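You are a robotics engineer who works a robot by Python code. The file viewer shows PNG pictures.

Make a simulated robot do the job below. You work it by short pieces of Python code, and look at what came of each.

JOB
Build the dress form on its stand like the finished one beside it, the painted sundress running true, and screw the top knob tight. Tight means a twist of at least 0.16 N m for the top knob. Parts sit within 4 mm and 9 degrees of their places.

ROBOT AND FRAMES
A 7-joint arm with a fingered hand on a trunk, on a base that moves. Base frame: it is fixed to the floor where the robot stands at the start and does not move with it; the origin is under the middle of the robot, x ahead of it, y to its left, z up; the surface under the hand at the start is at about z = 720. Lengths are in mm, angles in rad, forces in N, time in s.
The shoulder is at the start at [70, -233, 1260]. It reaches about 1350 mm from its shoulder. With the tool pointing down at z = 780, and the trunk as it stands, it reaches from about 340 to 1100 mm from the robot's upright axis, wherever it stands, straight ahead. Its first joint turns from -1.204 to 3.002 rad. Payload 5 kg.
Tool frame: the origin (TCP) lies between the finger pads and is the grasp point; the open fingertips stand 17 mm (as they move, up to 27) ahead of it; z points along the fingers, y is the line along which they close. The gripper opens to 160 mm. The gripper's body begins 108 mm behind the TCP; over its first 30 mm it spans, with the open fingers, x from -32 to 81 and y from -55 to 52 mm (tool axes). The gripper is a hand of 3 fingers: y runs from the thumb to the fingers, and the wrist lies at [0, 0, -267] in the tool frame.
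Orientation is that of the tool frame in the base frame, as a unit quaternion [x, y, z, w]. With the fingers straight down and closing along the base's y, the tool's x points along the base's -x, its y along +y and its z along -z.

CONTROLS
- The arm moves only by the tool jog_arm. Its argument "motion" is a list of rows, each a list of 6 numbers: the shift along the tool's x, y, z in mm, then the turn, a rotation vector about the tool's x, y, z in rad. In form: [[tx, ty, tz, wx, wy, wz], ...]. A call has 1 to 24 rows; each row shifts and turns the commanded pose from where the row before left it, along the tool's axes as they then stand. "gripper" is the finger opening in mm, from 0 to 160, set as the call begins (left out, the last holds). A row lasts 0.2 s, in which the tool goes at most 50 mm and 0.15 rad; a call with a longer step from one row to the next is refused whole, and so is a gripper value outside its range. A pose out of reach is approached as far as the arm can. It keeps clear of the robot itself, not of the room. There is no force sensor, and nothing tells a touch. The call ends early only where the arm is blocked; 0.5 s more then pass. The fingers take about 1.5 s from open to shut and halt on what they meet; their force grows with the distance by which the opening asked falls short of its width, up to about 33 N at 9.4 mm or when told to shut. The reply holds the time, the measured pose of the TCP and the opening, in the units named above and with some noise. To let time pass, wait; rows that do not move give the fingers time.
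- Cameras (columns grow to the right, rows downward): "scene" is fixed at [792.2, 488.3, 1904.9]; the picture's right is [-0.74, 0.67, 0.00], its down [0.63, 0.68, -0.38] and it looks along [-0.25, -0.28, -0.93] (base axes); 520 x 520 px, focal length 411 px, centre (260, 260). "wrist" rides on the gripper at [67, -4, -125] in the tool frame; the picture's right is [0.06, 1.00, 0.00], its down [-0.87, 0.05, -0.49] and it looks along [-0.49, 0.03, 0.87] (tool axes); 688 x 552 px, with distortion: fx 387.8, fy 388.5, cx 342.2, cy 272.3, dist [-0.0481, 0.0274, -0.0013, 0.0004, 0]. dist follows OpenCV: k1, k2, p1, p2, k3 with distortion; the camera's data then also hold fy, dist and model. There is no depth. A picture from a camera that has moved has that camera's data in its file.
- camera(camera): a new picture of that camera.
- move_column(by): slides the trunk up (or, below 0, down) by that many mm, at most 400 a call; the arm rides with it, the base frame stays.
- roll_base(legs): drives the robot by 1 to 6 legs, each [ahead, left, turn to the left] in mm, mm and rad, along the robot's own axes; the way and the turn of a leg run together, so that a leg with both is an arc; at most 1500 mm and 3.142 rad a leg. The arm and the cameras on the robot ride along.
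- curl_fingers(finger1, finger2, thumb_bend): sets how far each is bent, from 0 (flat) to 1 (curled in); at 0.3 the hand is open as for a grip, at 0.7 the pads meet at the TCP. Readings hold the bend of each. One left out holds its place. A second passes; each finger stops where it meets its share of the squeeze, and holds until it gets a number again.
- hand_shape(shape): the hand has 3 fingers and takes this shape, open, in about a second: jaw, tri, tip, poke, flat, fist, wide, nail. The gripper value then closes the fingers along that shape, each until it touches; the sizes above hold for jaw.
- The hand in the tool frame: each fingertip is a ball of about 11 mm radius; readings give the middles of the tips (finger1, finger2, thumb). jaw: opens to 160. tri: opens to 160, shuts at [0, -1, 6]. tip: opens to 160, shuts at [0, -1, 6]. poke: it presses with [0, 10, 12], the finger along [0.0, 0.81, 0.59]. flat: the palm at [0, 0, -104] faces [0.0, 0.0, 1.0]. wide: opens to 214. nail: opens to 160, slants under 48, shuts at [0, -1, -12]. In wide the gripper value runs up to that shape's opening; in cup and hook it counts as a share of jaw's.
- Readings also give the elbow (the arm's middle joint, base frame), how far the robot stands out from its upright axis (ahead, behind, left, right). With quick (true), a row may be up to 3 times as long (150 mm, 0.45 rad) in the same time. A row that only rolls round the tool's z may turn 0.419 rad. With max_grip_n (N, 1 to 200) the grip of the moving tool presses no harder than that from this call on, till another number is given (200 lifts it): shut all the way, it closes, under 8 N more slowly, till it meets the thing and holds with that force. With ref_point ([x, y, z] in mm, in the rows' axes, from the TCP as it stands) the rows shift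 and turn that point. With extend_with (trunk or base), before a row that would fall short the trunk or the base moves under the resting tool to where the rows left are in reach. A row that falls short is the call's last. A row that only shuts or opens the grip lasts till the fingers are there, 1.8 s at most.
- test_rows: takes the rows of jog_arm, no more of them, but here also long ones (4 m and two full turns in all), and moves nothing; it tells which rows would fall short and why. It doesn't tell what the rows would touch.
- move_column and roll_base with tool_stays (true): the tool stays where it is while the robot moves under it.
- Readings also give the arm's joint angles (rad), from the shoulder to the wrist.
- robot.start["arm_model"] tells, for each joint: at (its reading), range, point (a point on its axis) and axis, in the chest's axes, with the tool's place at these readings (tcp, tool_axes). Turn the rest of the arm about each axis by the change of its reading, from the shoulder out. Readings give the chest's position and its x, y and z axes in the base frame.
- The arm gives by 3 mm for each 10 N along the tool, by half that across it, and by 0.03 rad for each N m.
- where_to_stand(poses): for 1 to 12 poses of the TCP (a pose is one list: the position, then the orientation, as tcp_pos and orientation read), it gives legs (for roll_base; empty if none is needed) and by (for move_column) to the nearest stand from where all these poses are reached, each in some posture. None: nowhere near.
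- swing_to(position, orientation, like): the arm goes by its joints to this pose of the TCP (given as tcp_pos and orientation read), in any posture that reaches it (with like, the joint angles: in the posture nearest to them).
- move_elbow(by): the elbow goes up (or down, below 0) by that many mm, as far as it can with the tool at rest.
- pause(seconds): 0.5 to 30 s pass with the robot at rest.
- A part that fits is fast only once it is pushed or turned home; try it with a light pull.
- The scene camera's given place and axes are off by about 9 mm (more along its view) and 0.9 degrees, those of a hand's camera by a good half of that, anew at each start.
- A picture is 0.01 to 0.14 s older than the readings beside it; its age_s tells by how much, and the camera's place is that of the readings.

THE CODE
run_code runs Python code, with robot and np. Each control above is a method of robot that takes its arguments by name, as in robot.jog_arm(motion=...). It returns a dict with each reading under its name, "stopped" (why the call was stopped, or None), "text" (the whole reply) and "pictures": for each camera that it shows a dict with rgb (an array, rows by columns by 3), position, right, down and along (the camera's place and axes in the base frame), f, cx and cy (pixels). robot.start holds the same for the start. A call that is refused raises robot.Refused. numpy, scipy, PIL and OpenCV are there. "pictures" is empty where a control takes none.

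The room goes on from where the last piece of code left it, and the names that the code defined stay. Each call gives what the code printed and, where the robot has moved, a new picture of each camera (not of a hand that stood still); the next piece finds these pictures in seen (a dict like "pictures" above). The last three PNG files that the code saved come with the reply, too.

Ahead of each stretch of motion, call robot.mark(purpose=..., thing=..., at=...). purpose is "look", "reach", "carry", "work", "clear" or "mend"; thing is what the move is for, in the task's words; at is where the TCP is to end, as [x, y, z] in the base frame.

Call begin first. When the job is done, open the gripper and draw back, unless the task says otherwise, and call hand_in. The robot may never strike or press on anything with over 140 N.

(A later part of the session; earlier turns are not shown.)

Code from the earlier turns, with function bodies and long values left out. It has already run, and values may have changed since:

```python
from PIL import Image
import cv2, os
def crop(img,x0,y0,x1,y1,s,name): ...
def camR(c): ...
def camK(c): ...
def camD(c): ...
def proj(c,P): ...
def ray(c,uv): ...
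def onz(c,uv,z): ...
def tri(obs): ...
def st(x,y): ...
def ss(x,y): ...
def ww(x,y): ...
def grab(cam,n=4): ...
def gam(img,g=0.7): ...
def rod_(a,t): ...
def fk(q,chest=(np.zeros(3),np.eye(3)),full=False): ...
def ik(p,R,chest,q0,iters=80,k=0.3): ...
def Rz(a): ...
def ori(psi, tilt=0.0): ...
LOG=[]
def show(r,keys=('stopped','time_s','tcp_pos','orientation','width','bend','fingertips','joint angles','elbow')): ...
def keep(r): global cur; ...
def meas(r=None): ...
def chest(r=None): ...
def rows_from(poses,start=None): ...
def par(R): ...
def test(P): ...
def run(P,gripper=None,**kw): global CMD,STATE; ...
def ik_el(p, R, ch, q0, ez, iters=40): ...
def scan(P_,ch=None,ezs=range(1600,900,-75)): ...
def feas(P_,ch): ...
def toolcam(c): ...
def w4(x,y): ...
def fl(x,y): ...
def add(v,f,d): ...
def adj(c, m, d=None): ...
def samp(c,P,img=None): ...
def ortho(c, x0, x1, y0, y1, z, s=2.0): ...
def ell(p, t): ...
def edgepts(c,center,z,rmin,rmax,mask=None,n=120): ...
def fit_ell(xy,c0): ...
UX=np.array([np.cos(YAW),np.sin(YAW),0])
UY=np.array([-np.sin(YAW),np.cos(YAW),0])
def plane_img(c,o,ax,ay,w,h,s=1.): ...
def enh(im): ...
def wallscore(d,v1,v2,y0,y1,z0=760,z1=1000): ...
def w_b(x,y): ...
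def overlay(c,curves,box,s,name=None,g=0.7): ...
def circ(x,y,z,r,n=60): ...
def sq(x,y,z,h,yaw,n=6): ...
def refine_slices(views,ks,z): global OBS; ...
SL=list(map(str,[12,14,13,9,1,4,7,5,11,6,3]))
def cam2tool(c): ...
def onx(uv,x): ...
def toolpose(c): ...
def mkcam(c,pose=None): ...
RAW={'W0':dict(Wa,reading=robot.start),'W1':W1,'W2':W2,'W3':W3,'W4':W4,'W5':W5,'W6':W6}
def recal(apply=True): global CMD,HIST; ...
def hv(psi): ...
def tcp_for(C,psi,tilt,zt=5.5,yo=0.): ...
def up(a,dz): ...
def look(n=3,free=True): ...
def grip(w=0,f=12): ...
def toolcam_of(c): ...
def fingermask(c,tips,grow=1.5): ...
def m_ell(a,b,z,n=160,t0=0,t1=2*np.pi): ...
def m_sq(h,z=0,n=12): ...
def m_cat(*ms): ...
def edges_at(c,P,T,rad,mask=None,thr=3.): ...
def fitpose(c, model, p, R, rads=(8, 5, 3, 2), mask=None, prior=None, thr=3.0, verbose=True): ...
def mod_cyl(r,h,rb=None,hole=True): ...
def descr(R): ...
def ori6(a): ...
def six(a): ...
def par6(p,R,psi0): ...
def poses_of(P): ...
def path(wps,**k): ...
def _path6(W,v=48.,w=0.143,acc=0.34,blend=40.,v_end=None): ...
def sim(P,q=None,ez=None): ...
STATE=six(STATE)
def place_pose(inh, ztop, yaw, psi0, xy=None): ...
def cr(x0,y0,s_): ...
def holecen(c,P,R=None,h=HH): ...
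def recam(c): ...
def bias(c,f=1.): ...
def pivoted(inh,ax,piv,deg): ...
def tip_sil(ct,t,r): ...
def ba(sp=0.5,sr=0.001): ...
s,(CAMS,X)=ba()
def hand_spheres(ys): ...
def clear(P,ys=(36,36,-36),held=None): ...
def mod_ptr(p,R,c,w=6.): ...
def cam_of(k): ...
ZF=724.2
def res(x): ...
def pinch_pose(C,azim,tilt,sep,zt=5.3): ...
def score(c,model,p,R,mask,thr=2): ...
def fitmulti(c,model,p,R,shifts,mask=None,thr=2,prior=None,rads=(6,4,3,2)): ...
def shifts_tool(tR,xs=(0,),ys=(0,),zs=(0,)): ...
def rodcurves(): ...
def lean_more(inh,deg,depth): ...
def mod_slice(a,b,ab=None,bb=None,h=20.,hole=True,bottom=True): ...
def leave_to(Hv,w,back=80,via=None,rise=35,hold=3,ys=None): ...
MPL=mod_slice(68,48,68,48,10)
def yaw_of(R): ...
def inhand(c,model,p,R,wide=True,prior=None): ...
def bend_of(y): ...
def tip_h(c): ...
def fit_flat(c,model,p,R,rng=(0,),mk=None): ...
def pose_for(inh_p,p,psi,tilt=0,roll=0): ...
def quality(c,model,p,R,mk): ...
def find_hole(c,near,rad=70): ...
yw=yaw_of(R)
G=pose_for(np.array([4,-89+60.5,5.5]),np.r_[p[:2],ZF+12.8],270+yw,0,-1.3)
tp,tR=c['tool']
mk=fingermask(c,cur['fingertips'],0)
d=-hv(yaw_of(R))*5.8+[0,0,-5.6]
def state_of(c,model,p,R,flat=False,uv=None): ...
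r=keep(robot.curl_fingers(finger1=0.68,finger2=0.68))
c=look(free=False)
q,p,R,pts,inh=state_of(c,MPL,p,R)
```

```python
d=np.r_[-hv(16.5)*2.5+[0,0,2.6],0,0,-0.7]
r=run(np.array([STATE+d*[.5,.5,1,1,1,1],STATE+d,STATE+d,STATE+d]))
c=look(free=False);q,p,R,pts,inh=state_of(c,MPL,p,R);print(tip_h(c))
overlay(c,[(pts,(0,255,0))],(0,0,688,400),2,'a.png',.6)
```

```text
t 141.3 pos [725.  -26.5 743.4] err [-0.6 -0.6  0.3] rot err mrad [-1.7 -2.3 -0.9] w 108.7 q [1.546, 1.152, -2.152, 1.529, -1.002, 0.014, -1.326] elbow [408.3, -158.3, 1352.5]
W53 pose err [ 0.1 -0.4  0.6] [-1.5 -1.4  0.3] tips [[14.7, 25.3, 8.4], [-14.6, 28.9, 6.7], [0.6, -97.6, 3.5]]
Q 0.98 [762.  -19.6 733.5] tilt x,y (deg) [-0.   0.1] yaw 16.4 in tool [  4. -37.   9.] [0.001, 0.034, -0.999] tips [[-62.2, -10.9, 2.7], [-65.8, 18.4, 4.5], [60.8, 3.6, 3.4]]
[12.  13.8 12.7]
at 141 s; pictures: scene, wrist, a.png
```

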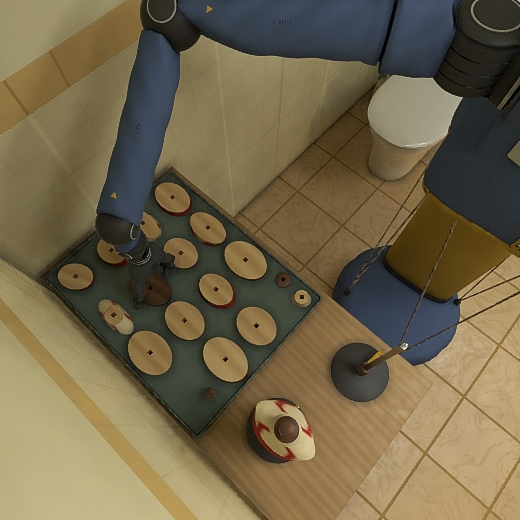

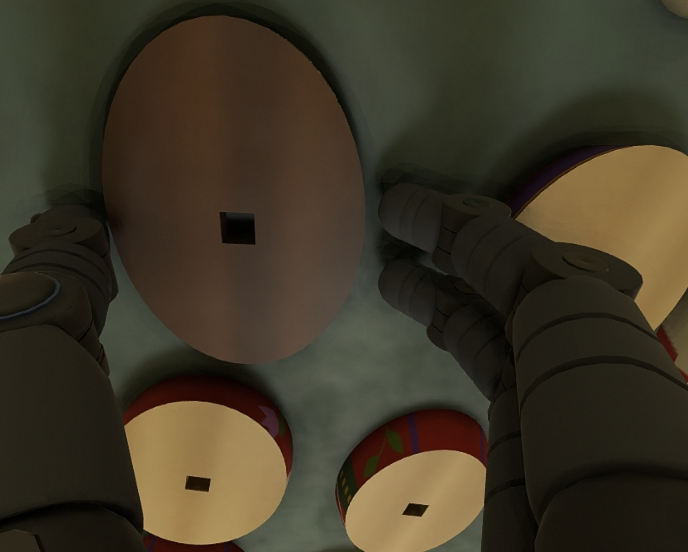

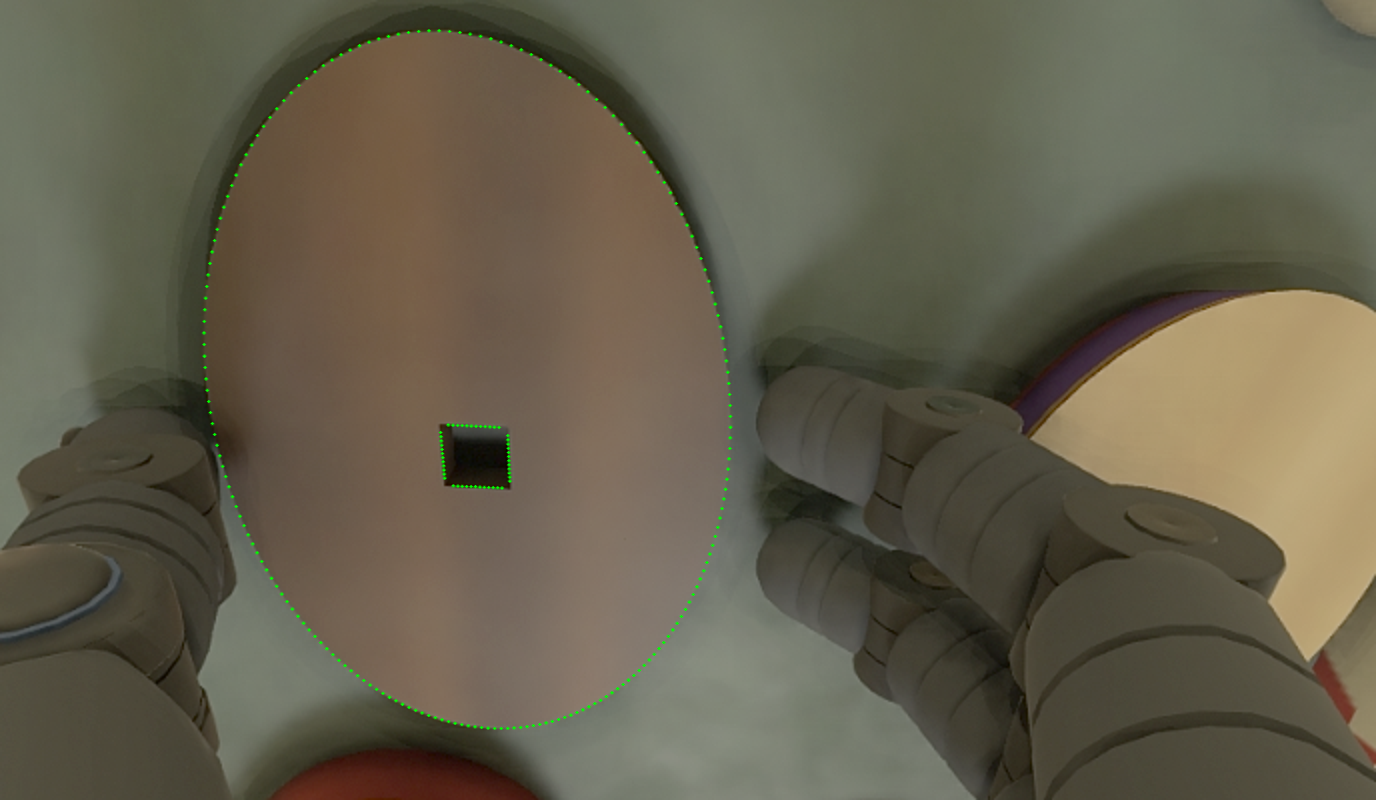

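```python
r=run(np.array([STATE+[0,0,1.0,0,0,-0.5]]))
r=keep(robot.curl_fingers(finger1=0.70,finger2=0.70));print(r['fingertips'],r['bend'],r['tcp_pos'])
c=look(free=False);q,p,R,pts,inh=state_of(c,MPL,p,R);print(tip_h(c))
overlay(c,[(pts,(0,255,0))],(0,0,688,400),2,'a.png',.6)
```

```text
t 141.8 pos [725.6 -26.9 744.7] err [-0.  -1.   0.6] rot err mrad [-0.5 -2.3 -1. ] w 108.7 q [1.548, 1.147, -2.152, 1.525, -1.011, 0.016, -1.325] elbow [412.3, -154.6, 1352.6]
[[14.6, 9.6, 5.2], [-14.7, 12.3, 7.3], [-0.8, -101.8, 1.1]] [0.7, 0.69, 0.26] [725.3, -27.1, 744.9]
W54 pose err [ 0.3 -1.1  1.4] [-4.8 -2.7  0.4] tips [[14.6, 9.6, 5.2], [-14.7, 12.3, 7.3], [-0.8, -101.8, 1.1]]
Q 0.95 [768.6 -18.  734. ] tilt x,y (deg) [-0.1  0.2] yaw 17.1 in tool [  3.5 -43.9   9.6] [0.002, 0.043, -0.999] tips [[-53.4, -10.6, 6.8], [-55.9, 18.8, 4.7], [58.2, 3.8, 6.0]]
[16.6 14.5 15.9]
at 143 s; pictures: scene, wrist, a.png
```

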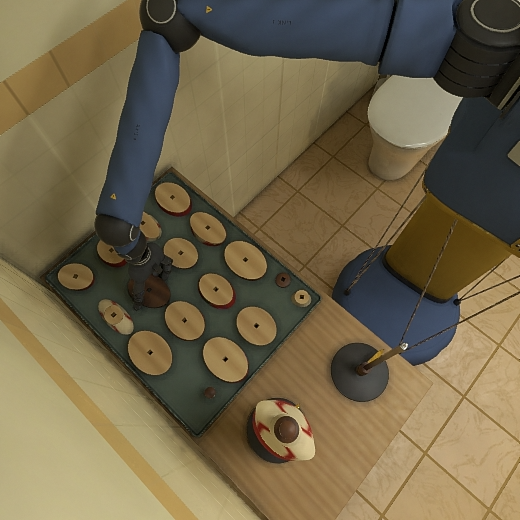

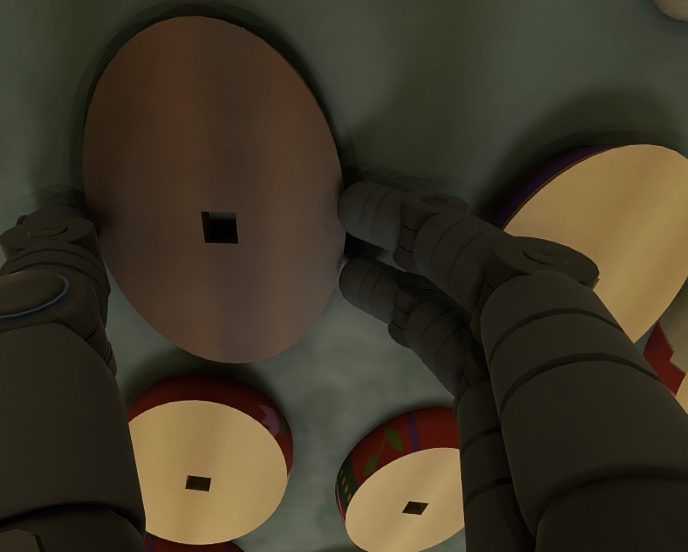

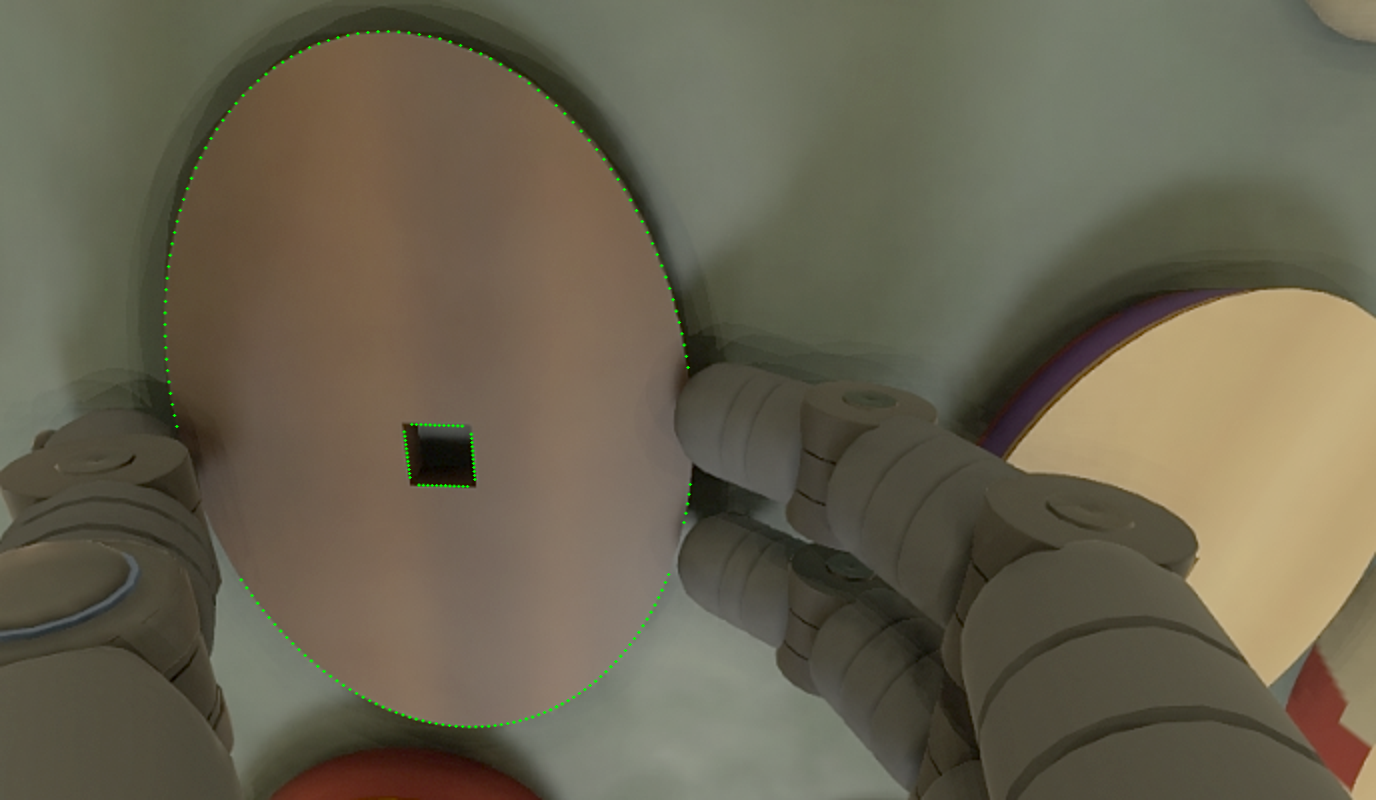

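```python
tgt=760*UX-103*UY;tgt[2]=p[2];dyaw=5-yaw_of(R)
D=STATE.copy();D[3]+=dyaw;D[:3]=tgt+Rz(np.radians(dyaw))@(STATE[:3]-p);print(D)
r=run(path([STATE,D],v=8,w=.05,acc=.6))
c=look(free=False);q,p,R,pts,inh=state_of(c,MPL,tgt,Rz(np.radians(5)));print(p@UX,p@UY)
overlay(c,[(pts,(0,255,0))],(0,0,688,400),2,'a.png',.6)
```

```text
[722.5 -33.7 744.1 274.4   0.   -2.5]
t 144.6 pos [721.8 -34.4 745.2] err [-0.7 -0.7  1.1] rot err mrad [-1.  -1.2  3.2] w 99.7 q [1.525, 1.168, -2.115, 1.518, -1.021, 0.023, -1.143] elbow [403.0, -163.7, 1349.2]
W55 pose err [-0.1 -0.9  1.4] [-0.6 -1.3  1.9] tips [[14.9, 11.5, 5.5], [-15.2, 11.1, 5.3], [0.2, -103.4, -0.8]]
Q 0.94 [767.3 -19.3 733.4] tilt x,y (deg) [-0.1 -0. ] yaw 14.7 in tool [-11.7 -46.4  10.2] [0.001, 0.043, -0.999] tips [[-61.4, -16.0, 7.2], [-55.8, 13.5, 7.4], [54.4, -21.8, 8.5]]
762.5160197207522 -87.39657002038739
at 145 s; pictures: scene, wrist, a.png
```

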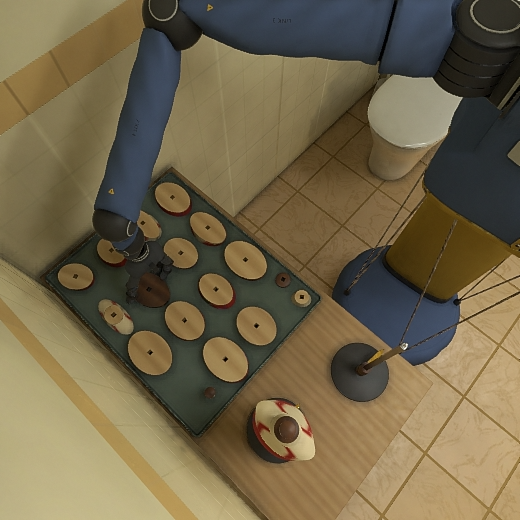

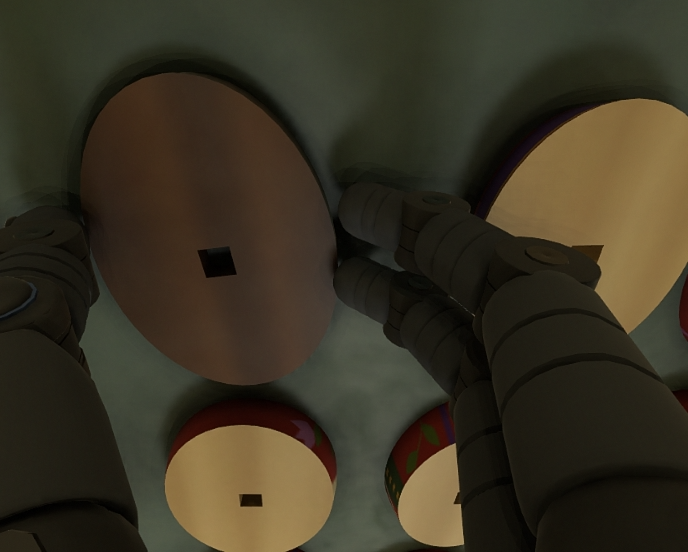

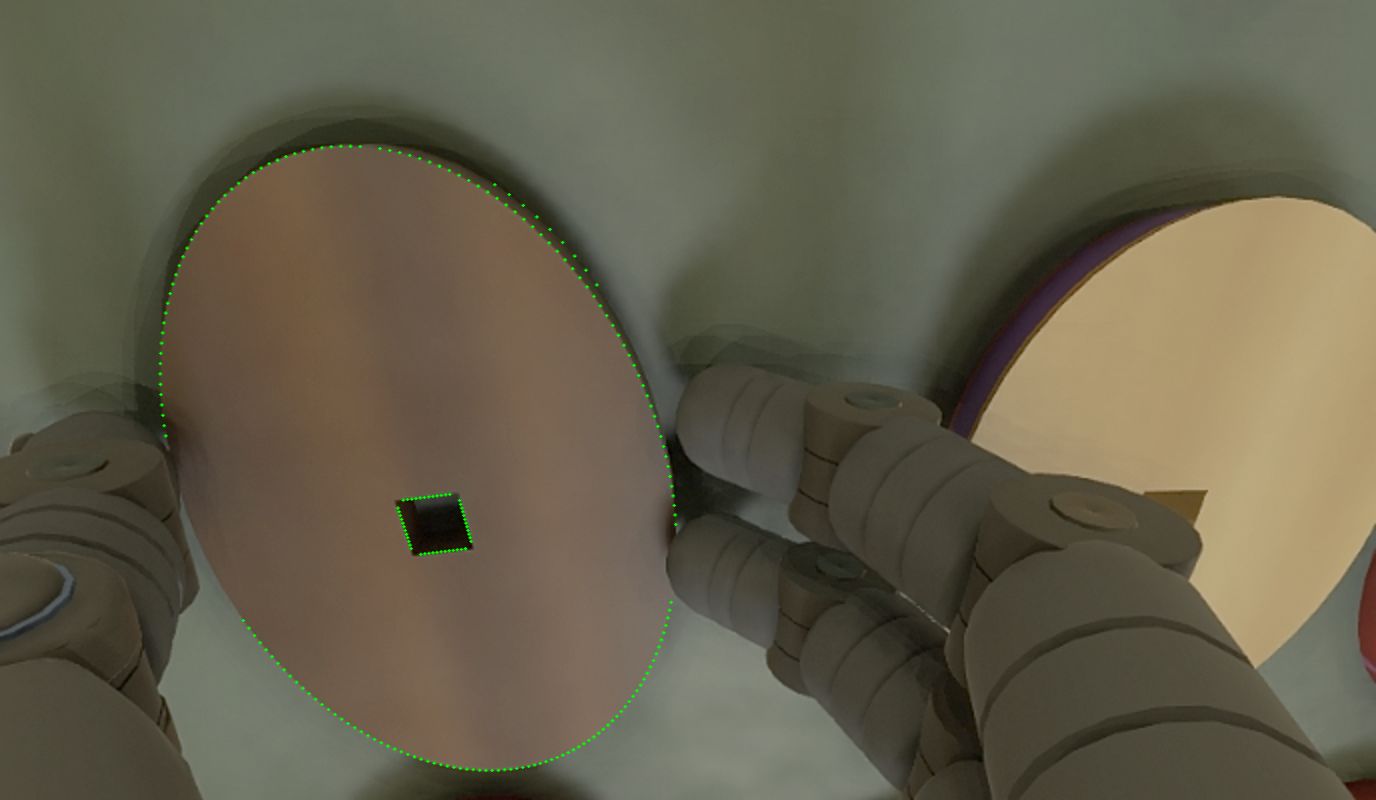

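```python
import inspect
s,_=grab('scene',6)
Image.fromarray(gam(s['rgb'],0.8)).resize((1300,1300),Image.LANCZOS).save('s.png')
w,_=grab('wrist',3)
Image.fromarray(gam(w['rgb'],0.8)).resize((1032,828),Image.LANCZOS).save('w.png')
print({k:np.round(v,1) for k,v in X.items()})
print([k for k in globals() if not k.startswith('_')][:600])
```

```text
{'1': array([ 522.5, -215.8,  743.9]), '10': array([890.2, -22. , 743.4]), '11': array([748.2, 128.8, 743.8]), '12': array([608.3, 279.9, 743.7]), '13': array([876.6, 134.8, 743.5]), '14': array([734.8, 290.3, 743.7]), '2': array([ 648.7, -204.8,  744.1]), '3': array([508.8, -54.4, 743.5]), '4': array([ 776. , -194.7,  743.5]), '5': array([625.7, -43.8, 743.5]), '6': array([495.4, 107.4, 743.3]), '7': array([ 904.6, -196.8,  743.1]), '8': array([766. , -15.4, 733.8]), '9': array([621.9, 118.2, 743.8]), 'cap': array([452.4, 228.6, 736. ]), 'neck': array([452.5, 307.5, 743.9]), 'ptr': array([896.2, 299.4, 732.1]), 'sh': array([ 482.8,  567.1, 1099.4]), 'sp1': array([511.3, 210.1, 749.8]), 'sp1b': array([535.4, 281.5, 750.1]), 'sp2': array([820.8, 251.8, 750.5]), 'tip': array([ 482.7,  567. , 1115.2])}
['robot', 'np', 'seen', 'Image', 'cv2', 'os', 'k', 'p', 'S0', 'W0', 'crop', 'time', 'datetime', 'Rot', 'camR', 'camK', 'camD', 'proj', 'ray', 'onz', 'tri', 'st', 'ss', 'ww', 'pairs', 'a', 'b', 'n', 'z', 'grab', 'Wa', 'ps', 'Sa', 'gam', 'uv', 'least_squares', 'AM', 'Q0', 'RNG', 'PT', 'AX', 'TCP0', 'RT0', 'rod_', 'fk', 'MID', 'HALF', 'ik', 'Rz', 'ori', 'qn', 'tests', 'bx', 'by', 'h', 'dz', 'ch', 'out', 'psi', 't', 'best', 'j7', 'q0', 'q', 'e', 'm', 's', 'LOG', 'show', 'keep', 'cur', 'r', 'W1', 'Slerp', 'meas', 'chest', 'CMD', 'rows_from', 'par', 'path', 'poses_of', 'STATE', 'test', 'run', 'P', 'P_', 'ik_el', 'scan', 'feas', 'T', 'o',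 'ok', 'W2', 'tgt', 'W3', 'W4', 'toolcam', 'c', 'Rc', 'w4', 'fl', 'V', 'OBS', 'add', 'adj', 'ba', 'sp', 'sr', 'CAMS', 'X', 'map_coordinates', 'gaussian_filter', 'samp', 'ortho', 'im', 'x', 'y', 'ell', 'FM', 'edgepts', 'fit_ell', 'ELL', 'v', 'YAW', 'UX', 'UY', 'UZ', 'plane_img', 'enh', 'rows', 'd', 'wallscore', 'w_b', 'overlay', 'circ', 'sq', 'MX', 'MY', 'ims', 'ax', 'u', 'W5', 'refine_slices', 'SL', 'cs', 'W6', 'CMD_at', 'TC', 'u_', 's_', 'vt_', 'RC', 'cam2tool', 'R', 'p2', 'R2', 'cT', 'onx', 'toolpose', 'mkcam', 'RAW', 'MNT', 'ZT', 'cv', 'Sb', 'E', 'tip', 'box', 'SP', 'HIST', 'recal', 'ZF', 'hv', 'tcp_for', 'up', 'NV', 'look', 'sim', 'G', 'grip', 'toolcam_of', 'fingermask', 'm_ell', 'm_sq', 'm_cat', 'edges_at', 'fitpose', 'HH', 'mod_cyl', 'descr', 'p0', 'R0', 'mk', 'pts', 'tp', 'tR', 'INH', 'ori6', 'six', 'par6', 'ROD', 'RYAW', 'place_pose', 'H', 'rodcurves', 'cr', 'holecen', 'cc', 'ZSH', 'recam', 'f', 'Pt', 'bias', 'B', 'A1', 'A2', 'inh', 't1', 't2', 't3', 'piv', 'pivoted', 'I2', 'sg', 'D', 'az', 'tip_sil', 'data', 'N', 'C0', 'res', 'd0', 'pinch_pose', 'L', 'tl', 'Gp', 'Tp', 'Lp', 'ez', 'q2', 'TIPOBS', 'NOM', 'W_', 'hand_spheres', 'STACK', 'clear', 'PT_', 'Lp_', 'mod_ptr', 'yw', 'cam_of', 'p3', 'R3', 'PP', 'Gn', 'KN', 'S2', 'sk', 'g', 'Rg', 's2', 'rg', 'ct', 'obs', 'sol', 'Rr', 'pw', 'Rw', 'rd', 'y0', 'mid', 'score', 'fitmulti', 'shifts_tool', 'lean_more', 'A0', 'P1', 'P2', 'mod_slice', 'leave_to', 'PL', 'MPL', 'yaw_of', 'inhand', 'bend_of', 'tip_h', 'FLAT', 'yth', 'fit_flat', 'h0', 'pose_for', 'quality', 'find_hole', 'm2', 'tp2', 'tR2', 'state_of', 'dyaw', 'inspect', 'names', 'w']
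at 145 s; pictures: s.png, w.png
```

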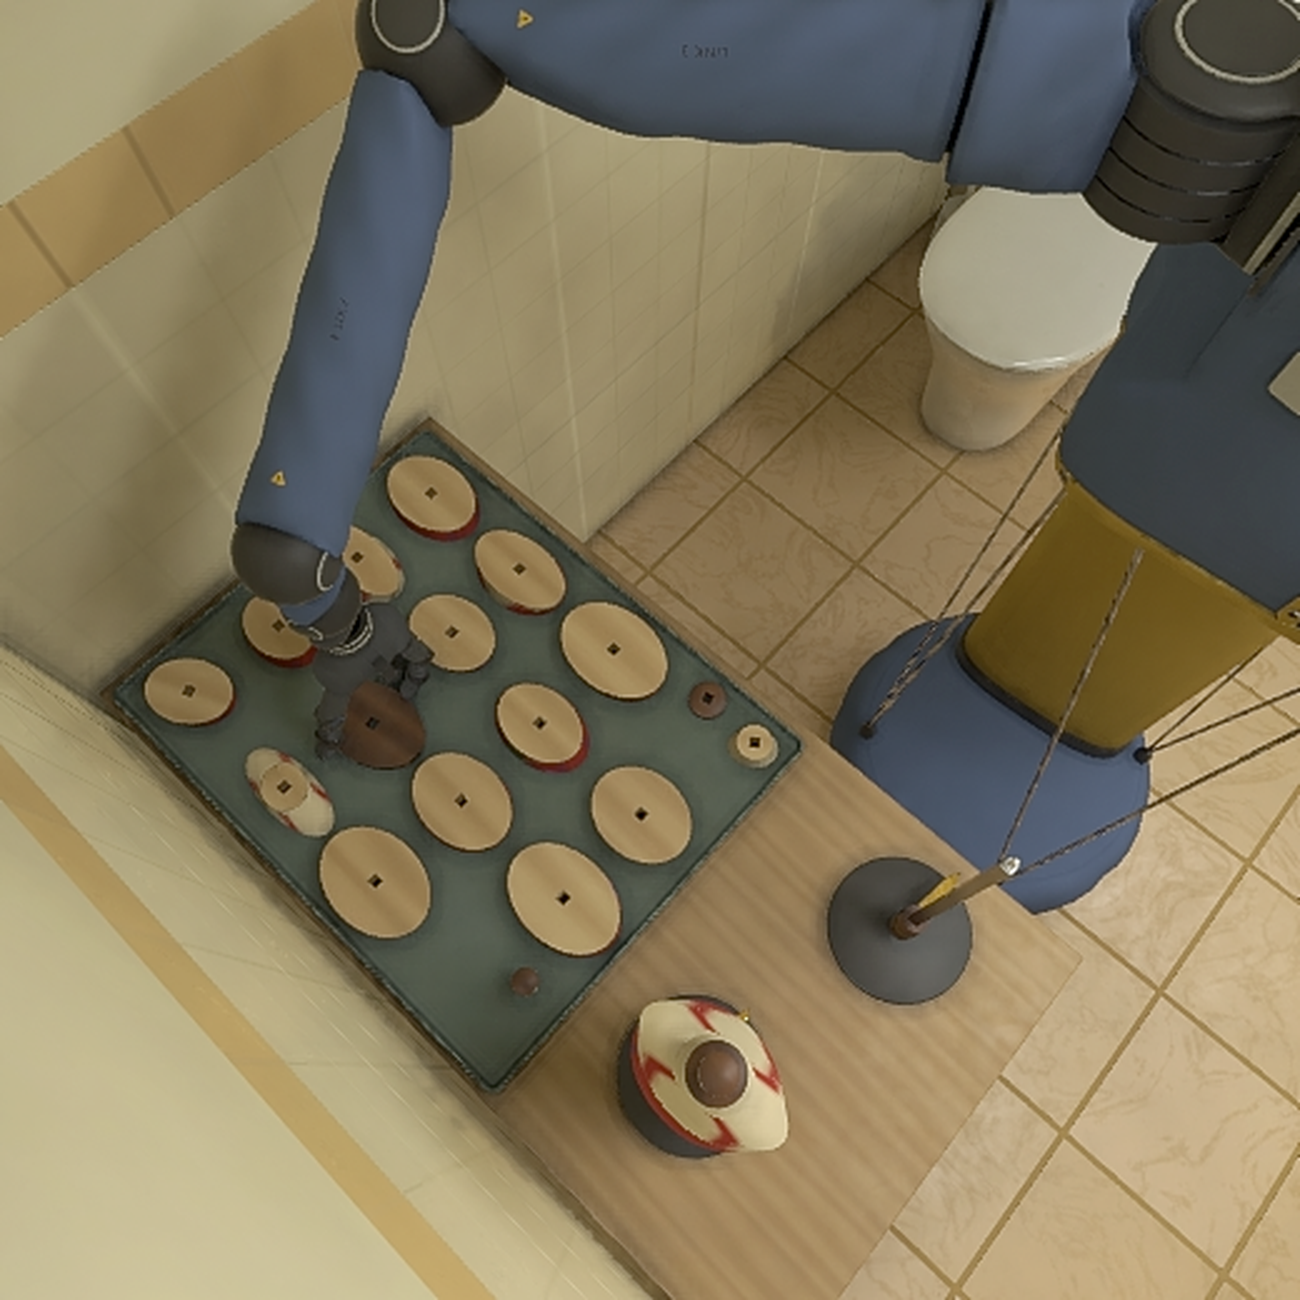

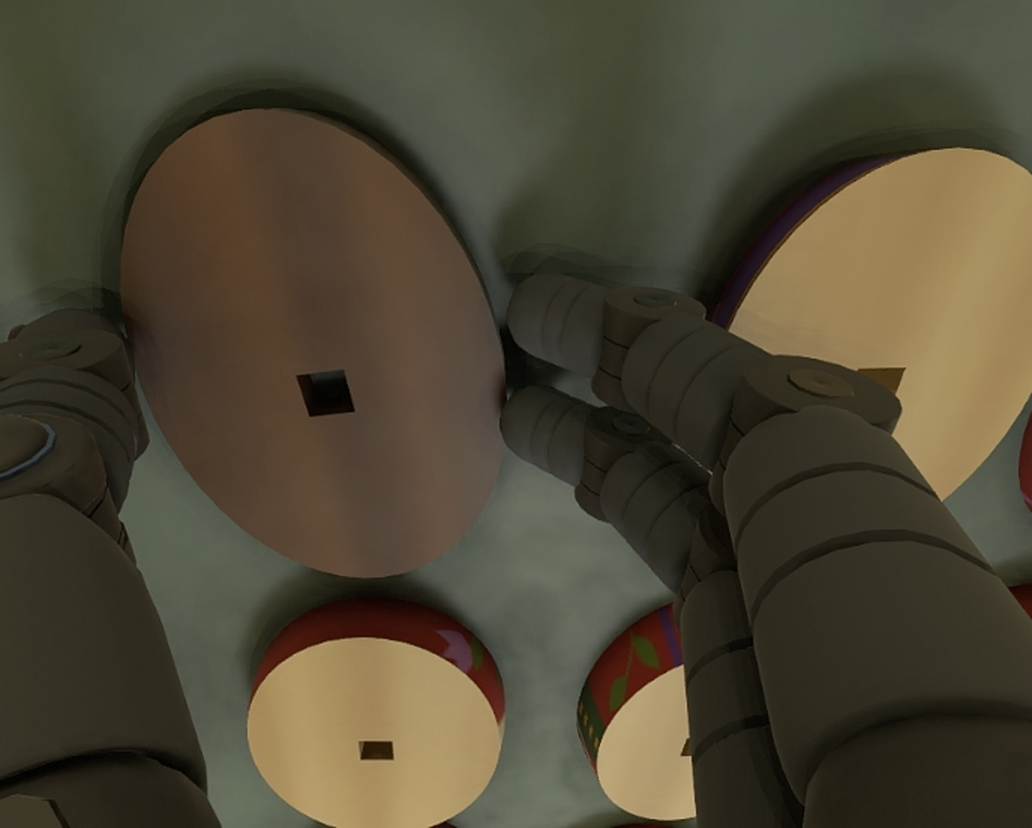

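```python
for k,v in RAW.items():
    rd=v.get('reading',{})
    p,R=toolpose(v)
    tips=np.array(rd.get('fingertips',[[0,0,0]]*3))
    hh=(p+tips@R.T)[:,2]-ZF
    print(k,rd.get('time_s'),rd.get('shape'),rd.get('width'),rd.get('bend'),tips.tolist(),'h',hh.round(1),'par',par6(p,R,270).round(1).tolist())
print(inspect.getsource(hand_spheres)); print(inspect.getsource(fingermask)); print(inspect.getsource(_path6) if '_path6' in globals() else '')
```

```text
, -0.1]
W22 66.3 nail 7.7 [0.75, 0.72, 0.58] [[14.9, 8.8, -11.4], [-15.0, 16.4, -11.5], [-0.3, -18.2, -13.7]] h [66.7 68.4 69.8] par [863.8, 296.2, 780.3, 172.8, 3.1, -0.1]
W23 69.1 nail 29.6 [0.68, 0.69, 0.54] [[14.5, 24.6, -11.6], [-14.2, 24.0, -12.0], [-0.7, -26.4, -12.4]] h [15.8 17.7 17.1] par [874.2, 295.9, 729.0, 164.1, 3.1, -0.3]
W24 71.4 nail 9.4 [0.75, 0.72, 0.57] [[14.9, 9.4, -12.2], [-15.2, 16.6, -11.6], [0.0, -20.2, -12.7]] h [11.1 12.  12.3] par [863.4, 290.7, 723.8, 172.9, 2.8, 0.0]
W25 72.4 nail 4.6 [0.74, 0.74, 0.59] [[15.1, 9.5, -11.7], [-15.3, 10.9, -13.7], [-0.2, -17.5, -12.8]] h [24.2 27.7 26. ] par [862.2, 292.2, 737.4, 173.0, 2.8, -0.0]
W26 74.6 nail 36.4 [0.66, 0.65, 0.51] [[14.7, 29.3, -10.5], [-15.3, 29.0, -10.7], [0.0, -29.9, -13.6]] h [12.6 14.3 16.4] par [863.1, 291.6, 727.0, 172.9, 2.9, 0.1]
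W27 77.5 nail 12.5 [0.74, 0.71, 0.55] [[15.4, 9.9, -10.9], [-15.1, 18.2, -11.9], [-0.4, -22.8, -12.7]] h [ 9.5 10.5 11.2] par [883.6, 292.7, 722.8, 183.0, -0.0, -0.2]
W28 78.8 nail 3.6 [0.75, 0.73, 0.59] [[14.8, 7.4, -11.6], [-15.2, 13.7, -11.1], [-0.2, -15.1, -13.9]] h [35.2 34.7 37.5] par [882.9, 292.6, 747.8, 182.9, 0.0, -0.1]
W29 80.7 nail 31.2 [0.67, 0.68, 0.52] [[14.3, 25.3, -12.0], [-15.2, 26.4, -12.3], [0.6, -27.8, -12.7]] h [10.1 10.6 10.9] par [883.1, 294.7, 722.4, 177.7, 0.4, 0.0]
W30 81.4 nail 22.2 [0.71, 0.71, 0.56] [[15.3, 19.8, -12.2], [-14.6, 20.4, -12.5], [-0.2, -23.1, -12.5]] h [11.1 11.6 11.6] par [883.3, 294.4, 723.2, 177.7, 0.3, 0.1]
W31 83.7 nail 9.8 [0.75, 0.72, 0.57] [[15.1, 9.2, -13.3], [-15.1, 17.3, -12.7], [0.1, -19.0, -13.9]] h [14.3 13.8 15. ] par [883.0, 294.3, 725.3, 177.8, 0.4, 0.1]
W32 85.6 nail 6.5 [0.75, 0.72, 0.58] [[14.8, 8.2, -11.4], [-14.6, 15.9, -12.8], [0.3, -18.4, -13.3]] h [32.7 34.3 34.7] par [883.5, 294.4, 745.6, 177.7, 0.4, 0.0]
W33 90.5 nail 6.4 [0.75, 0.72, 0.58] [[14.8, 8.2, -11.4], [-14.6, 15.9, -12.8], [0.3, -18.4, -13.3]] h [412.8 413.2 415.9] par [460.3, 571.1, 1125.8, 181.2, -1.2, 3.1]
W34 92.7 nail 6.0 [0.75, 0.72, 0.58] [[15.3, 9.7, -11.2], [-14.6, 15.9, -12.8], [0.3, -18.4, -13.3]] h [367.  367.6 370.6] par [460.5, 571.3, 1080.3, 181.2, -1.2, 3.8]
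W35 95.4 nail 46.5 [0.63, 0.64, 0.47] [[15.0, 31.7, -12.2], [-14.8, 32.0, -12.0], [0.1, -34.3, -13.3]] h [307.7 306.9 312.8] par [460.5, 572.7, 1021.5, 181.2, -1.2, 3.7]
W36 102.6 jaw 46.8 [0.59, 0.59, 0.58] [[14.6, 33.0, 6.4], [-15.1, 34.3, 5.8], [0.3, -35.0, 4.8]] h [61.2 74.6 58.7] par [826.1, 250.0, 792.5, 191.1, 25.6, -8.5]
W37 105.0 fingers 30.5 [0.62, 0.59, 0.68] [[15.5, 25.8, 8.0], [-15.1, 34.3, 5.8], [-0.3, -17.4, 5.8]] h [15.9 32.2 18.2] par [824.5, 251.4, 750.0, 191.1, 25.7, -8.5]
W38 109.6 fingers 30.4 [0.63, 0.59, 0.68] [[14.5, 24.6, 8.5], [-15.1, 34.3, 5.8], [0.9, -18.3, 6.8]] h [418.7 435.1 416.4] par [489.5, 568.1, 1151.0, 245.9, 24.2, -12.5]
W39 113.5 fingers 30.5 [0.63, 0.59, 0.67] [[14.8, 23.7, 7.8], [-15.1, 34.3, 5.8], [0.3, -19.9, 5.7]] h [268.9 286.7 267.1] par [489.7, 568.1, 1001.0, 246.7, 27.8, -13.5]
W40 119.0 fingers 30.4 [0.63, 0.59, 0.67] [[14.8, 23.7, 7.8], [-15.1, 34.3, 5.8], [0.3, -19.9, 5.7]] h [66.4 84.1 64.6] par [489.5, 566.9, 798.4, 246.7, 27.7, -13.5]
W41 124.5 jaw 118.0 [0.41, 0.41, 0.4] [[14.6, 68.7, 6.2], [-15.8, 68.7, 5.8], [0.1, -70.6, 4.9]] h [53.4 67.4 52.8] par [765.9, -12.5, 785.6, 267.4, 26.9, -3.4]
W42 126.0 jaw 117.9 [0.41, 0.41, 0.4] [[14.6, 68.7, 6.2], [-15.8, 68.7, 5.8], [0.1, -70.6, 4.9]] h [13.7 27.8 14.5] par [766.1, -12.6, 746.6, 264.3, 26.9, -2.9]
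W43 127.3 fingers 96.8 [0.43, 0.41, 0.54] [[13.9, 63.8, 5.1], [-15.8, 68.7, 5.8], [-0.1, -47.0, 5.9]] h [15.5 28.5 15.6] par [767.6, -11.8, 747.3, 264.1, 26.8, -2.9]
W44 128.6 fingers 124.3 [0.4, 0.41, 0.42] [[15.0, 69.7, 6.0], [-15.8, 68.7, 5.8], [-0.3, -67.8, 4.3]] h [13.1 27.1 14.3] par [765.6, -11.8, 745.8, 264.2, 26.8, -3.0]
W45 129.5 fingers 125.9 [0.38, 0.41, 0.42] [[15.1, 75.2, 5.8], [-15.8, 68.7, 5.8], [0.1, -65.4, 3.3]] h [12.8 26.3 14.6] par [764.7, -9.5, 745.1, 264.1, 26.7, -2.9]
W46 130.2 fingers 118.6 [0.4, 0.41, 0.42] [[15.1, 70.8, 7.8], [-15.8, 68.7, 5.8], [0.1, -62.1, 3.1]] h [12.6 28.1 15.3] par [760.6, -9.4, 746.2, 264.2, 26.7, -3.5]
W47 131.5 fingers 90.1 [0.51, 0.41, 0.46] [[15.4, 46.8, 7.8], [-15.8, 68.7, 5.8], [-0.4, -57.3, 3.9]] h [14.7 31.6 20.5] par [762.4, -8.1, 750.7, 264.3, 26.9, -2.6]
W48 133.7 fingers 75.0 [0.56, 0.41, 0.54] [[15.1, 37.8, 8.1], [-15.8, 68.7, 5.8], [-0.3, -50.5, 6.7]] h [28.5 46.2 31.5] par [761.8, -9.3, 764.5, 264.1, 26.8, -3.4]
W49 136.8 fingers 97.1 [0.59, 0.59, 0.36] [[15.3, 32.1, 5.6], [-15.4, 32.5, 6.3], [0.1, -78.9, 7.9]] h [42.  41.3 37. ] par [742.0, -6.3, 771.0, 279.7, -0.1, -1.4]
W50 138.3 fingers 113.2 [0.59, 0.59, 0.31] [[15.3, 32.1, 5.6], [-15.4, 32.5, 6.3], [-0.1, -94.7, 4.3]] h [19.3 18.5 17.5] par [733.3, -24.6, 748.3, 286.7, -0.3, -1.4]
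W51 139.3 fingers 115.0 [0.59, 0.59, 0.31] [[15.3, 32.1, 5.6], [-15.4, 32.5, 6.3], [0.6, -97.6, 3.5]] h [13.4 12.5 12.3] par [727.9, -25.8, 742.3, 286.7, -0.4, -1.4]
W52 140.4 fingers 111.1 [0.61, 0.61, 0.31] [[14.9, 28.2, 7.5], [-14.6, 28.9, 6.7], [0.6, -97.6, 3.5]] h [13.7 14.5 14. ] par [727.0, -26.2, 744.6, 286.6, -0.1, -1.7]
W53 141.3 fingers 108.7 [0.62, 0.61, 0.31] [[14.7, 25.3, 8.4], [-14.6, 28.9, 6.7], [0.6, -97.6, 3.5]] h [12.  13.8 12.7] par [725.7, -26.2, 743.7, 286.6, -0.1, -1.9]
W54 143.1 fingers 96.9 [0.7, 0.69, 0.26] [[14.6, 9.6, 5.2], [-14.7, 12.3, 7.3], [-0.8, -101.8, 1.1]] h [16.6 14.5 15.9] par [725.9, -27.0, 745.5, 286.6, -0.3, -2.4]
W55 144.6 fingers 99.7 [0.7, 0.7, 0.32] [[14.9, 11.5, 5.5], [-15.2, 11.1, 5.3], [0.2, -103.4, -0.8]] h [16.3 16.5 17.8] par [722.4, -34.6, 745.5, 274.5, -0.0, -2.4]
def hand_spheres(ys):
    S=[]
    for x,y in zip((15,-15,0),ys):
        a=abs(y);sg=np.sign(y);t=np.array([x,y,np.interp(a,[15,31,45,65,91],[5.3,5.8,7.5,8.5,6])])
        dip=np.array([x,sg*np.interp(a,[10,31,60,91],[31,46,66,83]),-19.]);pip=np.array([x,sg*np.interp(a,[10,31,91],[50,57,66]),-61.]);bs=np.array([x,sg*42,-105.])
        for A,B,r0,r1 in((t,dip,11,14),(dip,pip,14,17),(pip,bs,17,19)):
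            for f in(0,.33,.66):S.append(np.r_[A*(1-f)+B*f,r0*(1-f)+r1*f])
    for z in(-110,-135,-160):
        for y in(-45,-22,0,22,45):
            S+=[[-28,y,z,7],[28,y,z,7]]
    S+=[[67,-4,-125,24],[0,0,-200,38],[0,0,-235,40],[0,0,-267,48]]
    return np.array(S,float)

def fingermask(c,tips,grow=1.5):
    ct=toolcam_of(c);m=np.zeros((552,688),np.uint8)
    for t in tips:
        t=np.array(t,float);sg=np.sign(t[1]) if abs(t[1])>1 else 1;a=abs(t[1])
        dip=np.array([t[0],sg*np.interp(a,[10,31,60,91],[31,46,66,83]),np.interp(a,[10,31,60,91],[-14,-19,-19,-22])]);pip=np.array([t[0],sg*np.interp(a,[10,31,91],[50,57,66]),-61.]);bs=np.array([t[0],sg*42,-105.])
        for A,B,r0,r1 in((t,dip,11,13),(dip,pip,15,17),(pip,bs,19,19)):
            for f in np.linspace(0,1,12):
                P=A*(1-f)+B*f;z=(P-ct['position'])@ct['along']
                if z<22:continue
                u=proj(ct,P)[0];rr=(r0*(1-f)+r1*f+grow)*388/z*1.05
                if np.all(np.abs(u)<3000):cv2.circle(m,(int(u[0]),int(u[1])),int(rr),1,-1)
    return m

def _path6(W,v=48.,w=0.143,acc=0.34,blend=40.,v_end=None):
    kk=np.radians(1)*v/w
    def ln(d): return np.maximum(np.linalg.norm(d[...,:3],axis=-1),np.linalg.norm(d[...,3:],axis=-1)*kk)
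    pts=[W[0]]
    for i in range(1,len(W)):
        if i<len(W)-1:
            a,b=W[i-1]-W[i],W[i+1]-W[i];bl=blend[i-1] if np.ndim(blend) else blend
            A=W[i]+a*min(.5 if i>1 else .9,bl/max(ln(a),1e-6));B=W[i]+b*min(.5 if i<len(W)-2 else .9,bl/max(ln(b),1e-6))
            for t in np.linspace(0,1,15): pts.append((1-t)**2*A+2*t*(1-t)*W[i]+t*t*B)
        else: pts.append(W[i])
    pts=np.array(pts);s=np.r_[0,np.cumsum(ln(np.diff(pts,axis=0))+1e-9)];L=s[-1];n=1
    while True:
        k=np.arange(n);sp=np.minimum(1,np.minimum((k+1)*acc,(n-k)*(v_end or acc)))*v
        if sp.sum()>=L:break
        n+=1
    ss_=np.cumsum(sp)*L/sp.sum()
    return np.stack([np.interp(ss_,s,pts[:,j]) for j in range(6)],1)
at 145 s; pictures: none, as the robot has not moved
```

```python
a=[np.array(Image.fromarray(gam(RAW[k]['rgb'],0.55))) for k in('W41','W42','W51','W36')]
Image.fromarray(np.vstack([np.hstack(a[:2]),np.hstack(a[2:])])).save('a.png')
for l in LOG[-32:]:
    print(l.get('time_s'),l.get('tcp_pos'),l.get('shape'),l.get('width'),l.get('fingertips'))
print(SL if not callable(SL) else '')
```

```text
82.9 [883.3, 294.4, 724.7] nail 10.2 [[15.1, 9.2, -13.3], [-15.1, 17.3, -12.7], [0.1, -19.0, -13.9]]
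83.7 [883.3, 294.4, 725.0] nail 9.8 [[15.1, 9.2, -13.3], [-15.1, 17.3, -12.7], [0.1, -19.0, -13.9]]
85.6 [883.7, 295.1, 745.5] nail 6.5 [[14.8, 8.2, -11.4], [-14.6, 15.9, -12.8], [0.3, -18.4, -13.3]]
90.5 [460.2, 570.7, 1125.6] nail 6.4 [[14.8, 8.2, -11.4], [-14.6, 15.9, -12.8], [0.3, -18.4, -13.3]]
92.7 [460.0, 571.6, 1081.0] nail 6.0 [[15.3, 9.7, -11.2], [-14.6, 15.9, -12.8], [0.3, -18.4, -13.3]]
94.2 [460.1, 572.0, 1022.6] nail 6.0 [[15.3, 9.7, -11.2], [-14.6, 15.9, -12.8], [0.3, -18.4, -13.3]]
95.4 [459.9, 572.9, 1021.4] nail 46.5 [[15.0, 31.7, -12.2], [-14.8, 32.0, -12.0], [0.1, -34.3, -13.3]]
96.5 [459.8, 572.9, 1021.3] jaw 152.9 [[15.2, 89.9, 6.1], [-15.4, 90.9, 6.1], [1.0, -88.9, 5.8]]
99.3 [558.6, 430.8, 1113.8] jaw 159.6 [[14.7, 90.8, 7.6], [-15.4, 90.9, 6.1], [-0.2, -91.8, 5.4]]
102.6 [826.6, 250.3, 792.2] jaw 46.8 [[14.6, 33.0, 6.4], [-15.1, 34.3, 5.8], [0.3, -35.0, 4.8]]
103.8 [826.2, 251.4, 749.6] jaw 46.8 [[14.6, 33.0, 6.4], [-15.1, 34.3, 5.8], [0.3, -35.0, 4.8]]
105.0 [825.2, 251.2, 749.9] fingers 30.5 [[15.5, 25.8, 8.0], [-15.1, 34.3, 5.8], [-0.3, -17.4, 5.8]]
109.6 [489.9, 568.6, 1151.1] fingers 30.4 [[14.5, 24.6, 8.5], [-15.1, 34.3, 5.8], [0.9, -18.3, 6.8]]
113.5 [489.3, 568.5, 1001.2] fingers 30.5 [[14.8, 23.7, 7.8], [-15.1, 34.3, 5.8], [0.3, -19.9, 5.7]]
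119.0 [489.2, 566.7, 798.5] fingers 30.4 [[14.8, 23.7, 7.8], [-15.1, 34.3, 5.8], [0.3, -19.9, 5.7]]
124.5 [766.7, -12.4, 785.7] jaw 118.0 [[14.6, 68.7, 6.2], [-15.8, 68.7, 5.8], [0.1, -70.6, 4.9]]
126.0 [766.8, -12.1, 746.0] jaw 117.9 [[14.6, 68.7, 6.2], [-15.8, 68.7, 5.8], [0.1, -70.6, 4.9]]
127.3 [766.9, -12.0, 747.4] fingers 96.8 [[13.9, 63.8, 5.1], [-15.8, 68.7, 5.8], [-0.1, -47.0, 5.9]]
128.6 [766.4, -11.3, 745.7] fingers 124.3 [[15.0, 69.7, 6.0], [-15.8, 68.7, 5.8], [-0.3, -67.8, 4.3]]
129.5 [764.2, -9.6, 744.8] fingers 125.9 [[15.1, 75.2, 5.8], [-15.8, 68.7, 5.8], [0.1, -65.4, 3.3]]
130.2 [760.6, -9.3, 746.5] fingers 118.6 [[15.1, 70.8, 7.8], [-15.8, 68.7, 5.8], [0.1, -62.1, 3.1]]
131.5 [762.9, -8.3, 750.3] fingers 90.1 [[15.4, 46.8, 7.8], [-15.8, 68.7, 5.8], [-0.4, -57.3, 3.9]]
133.7 [762.0, -9.6, 764.1] fingers 75.0 [[15.1, 37.8, 8.1], [-15.8, 68.7, 5.8], [-0.3, -50.5, 6.7]]
135.5 [741.5, -6.4, 770.3] fingers 74.8 [[15.1, 37.8, 8.1], [-15.8, 68.7, 5.8], [0.3, -51.1, 6.9]]
136.8 [742.1, -5.9, 771.2] fingers 97.1 [[15.3, 32.1, 5.6], [-15.4, 32.5, 6.3], [0.1, -78.9, 7.9]]
138.3 [733.8, -25.1, 747.6] fingers 113.2 [[15.3, 32.1, 5.6], [-15.4, 32.5, 6.3], [-0.1, -94.7, 4.3]]
139.3 [727.7, -26.1, 742.6] fingers 115.0 [[15.3, 32.1, 5.6], [-15.4, 32.5, 6.3], [0.6, -97.6, 3.5]]
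140.4 [726.5, -26.7, 744.9] fingers 111.1 [[14.9, 28.2, 7.5], [-14.6, 28.9, 6.7], [0.6, -97.6, 3.5]]
141.3 [725.0, -26.5, 743.4] fingers 108.7 [[14.7, 25.3, 8.4], [-14.6, 28.9, 6.7], [0.6, -97.6, 3.5]]
141.8 [725.6, -26.9, 744.7] fingers 108.7 [[14.7, 25.3, 8.4], [-14.6, 28.9, 6.7], [0.6, -97.6, 3.5]]
143.1 [725.3, -27.1, 744.9] fingers 96.9 [[14.6, 9.6, 5.2], [-14.7, 12.3, 7.3], [-0.8, -101.8, 1.1]]
144.6 [721.8, -34.4, 745.2] fingers 99.7 [[14.9, 11.5, 5.5], [-15.2, 11.1, 5.3], [0.2, -103.4, -0.8]]
['12', '14', '13', '9', '1', '4', '7', '5', '11', '6', '3']
at 145 s; pictures: a.png
```

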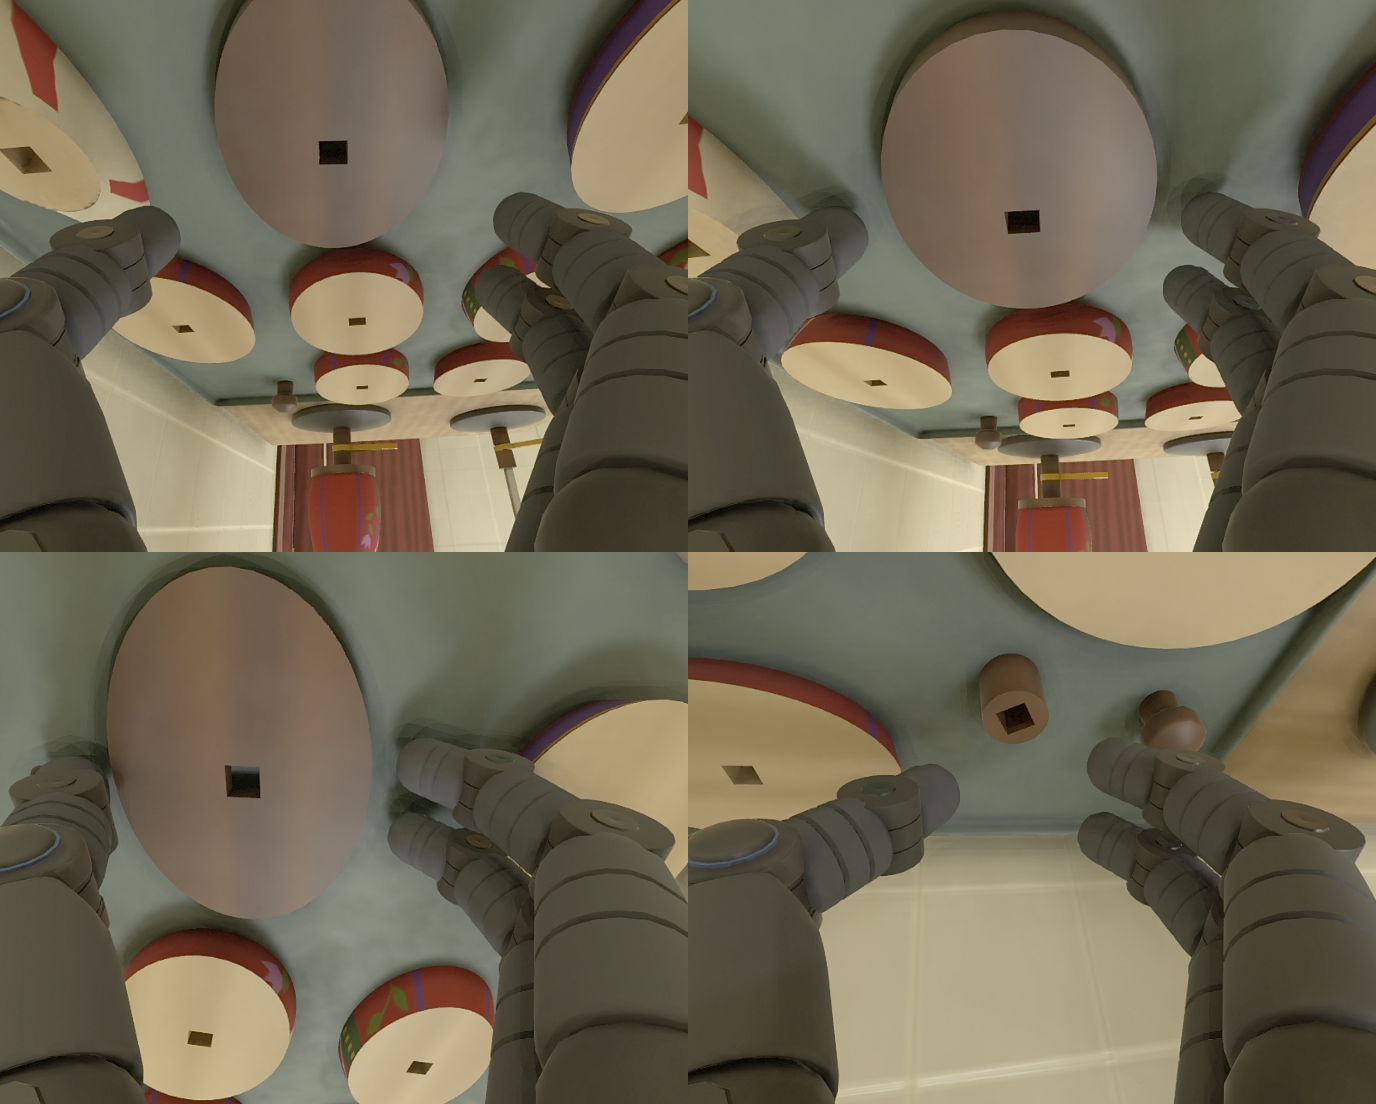

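```python
c=look(free=False)
q,PLp,PLR,pts,inh=state_of(c,MPL,np.array([767.3,-19.3,733.8]),Rz(np.radians(14.7)),flat=True)
yw=yaw_of(PLR)
Hv=np.r_[PLp[:2],762,270+yw,0,0]
print(STATE,Hv)
if q>.9:
    robot.mark(purpose='mend',thing='plate',at=[*PLp[:2],742.5])
    P=path([STATE,up(STATE,26)+[8,3,0,0,0,0]],v=20,acc=.6,v_end=1.)
    run(P)
    P=path([STATE,Hv],v=14,acc=.7)
    P=np.vstack([P,[P[-1]]*1])
    run(P,gripper=106,max_grip_n=12)
    c=look()
    q,PLp,PLR,pts,inh=state_of(c,MPL,PLp,PLR,flat=True)
    print(tip_h(c))
    overlay(c,[(pts,(0,255,0))],(0,0,688,552),2,'a.png',.6)
```

```text
W56 pose err [-0.1 -0.9  1.4] [-0.6 -1.3  1.9] tips [[14.9, 11.5, 5.5], [-15.2, 11.1, 5.3], [0.2, -103.4, -0.8]]
Q 0.94 [767.3 -19.3 733.4] tilt x,y (deg) [-0. -0.] yaw 14.6 in tool [-11.7 -46.4  10.1] [0.001, 0.043, -0.999] tips [[-61.4, -16.1, 7.1], [-55.8, 13.5, 7.3], [54.4, -21.8, 8.5]]
[722.5 -33.7 744.1 274.4   0.   -2.5] [767.3 -19.3 762.  284.6   0.    0. ]
t 145.3 pos [729.9 -32.1 770.7] err [-0.6 -1.4  0.6] rot err mrad [ 0.6 -5.4  3.2] w 99.6 q [1.548, 1.168, -2.103, 1.522, -1.052, 0.028, -1.141] elbow [404.6, -161.6, 1361.4]
t 146.4 pos [766.7 -19.3 763.7] err [-0.6 -0.   1.7] rot err mrad [-6.   2.1 -0.3] w 103.8 q [1.534, 1.117, -2.107, 1.466, -1.005, 0.031, -1.311] elbow [425.4, -144.4, 1356.2]
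W57 pose err [-0.3 -0.7  1.1] [-5.2  1.8 -0.8] tips [[14.8, 63.3, 7.3], [-15.1, 63.3, 6.7], [0.4, -64.7, 5.1]]
Q 1.00 [767.2 -19.3 733.9] tilt x,y (deg) [-0.1  0.1] yaw 14.8 in tool [-0.7 -0.4 29.3] [0.003, 0.005, -1.0] tips [[-63.6, -15.2, 22.3], [-63.5, 14.7, 22.8], [64.4, -1.2, 23.8]]
[31.9 32.4 33.6]
at 146 s; pictures: scene, wrist, a.png
```

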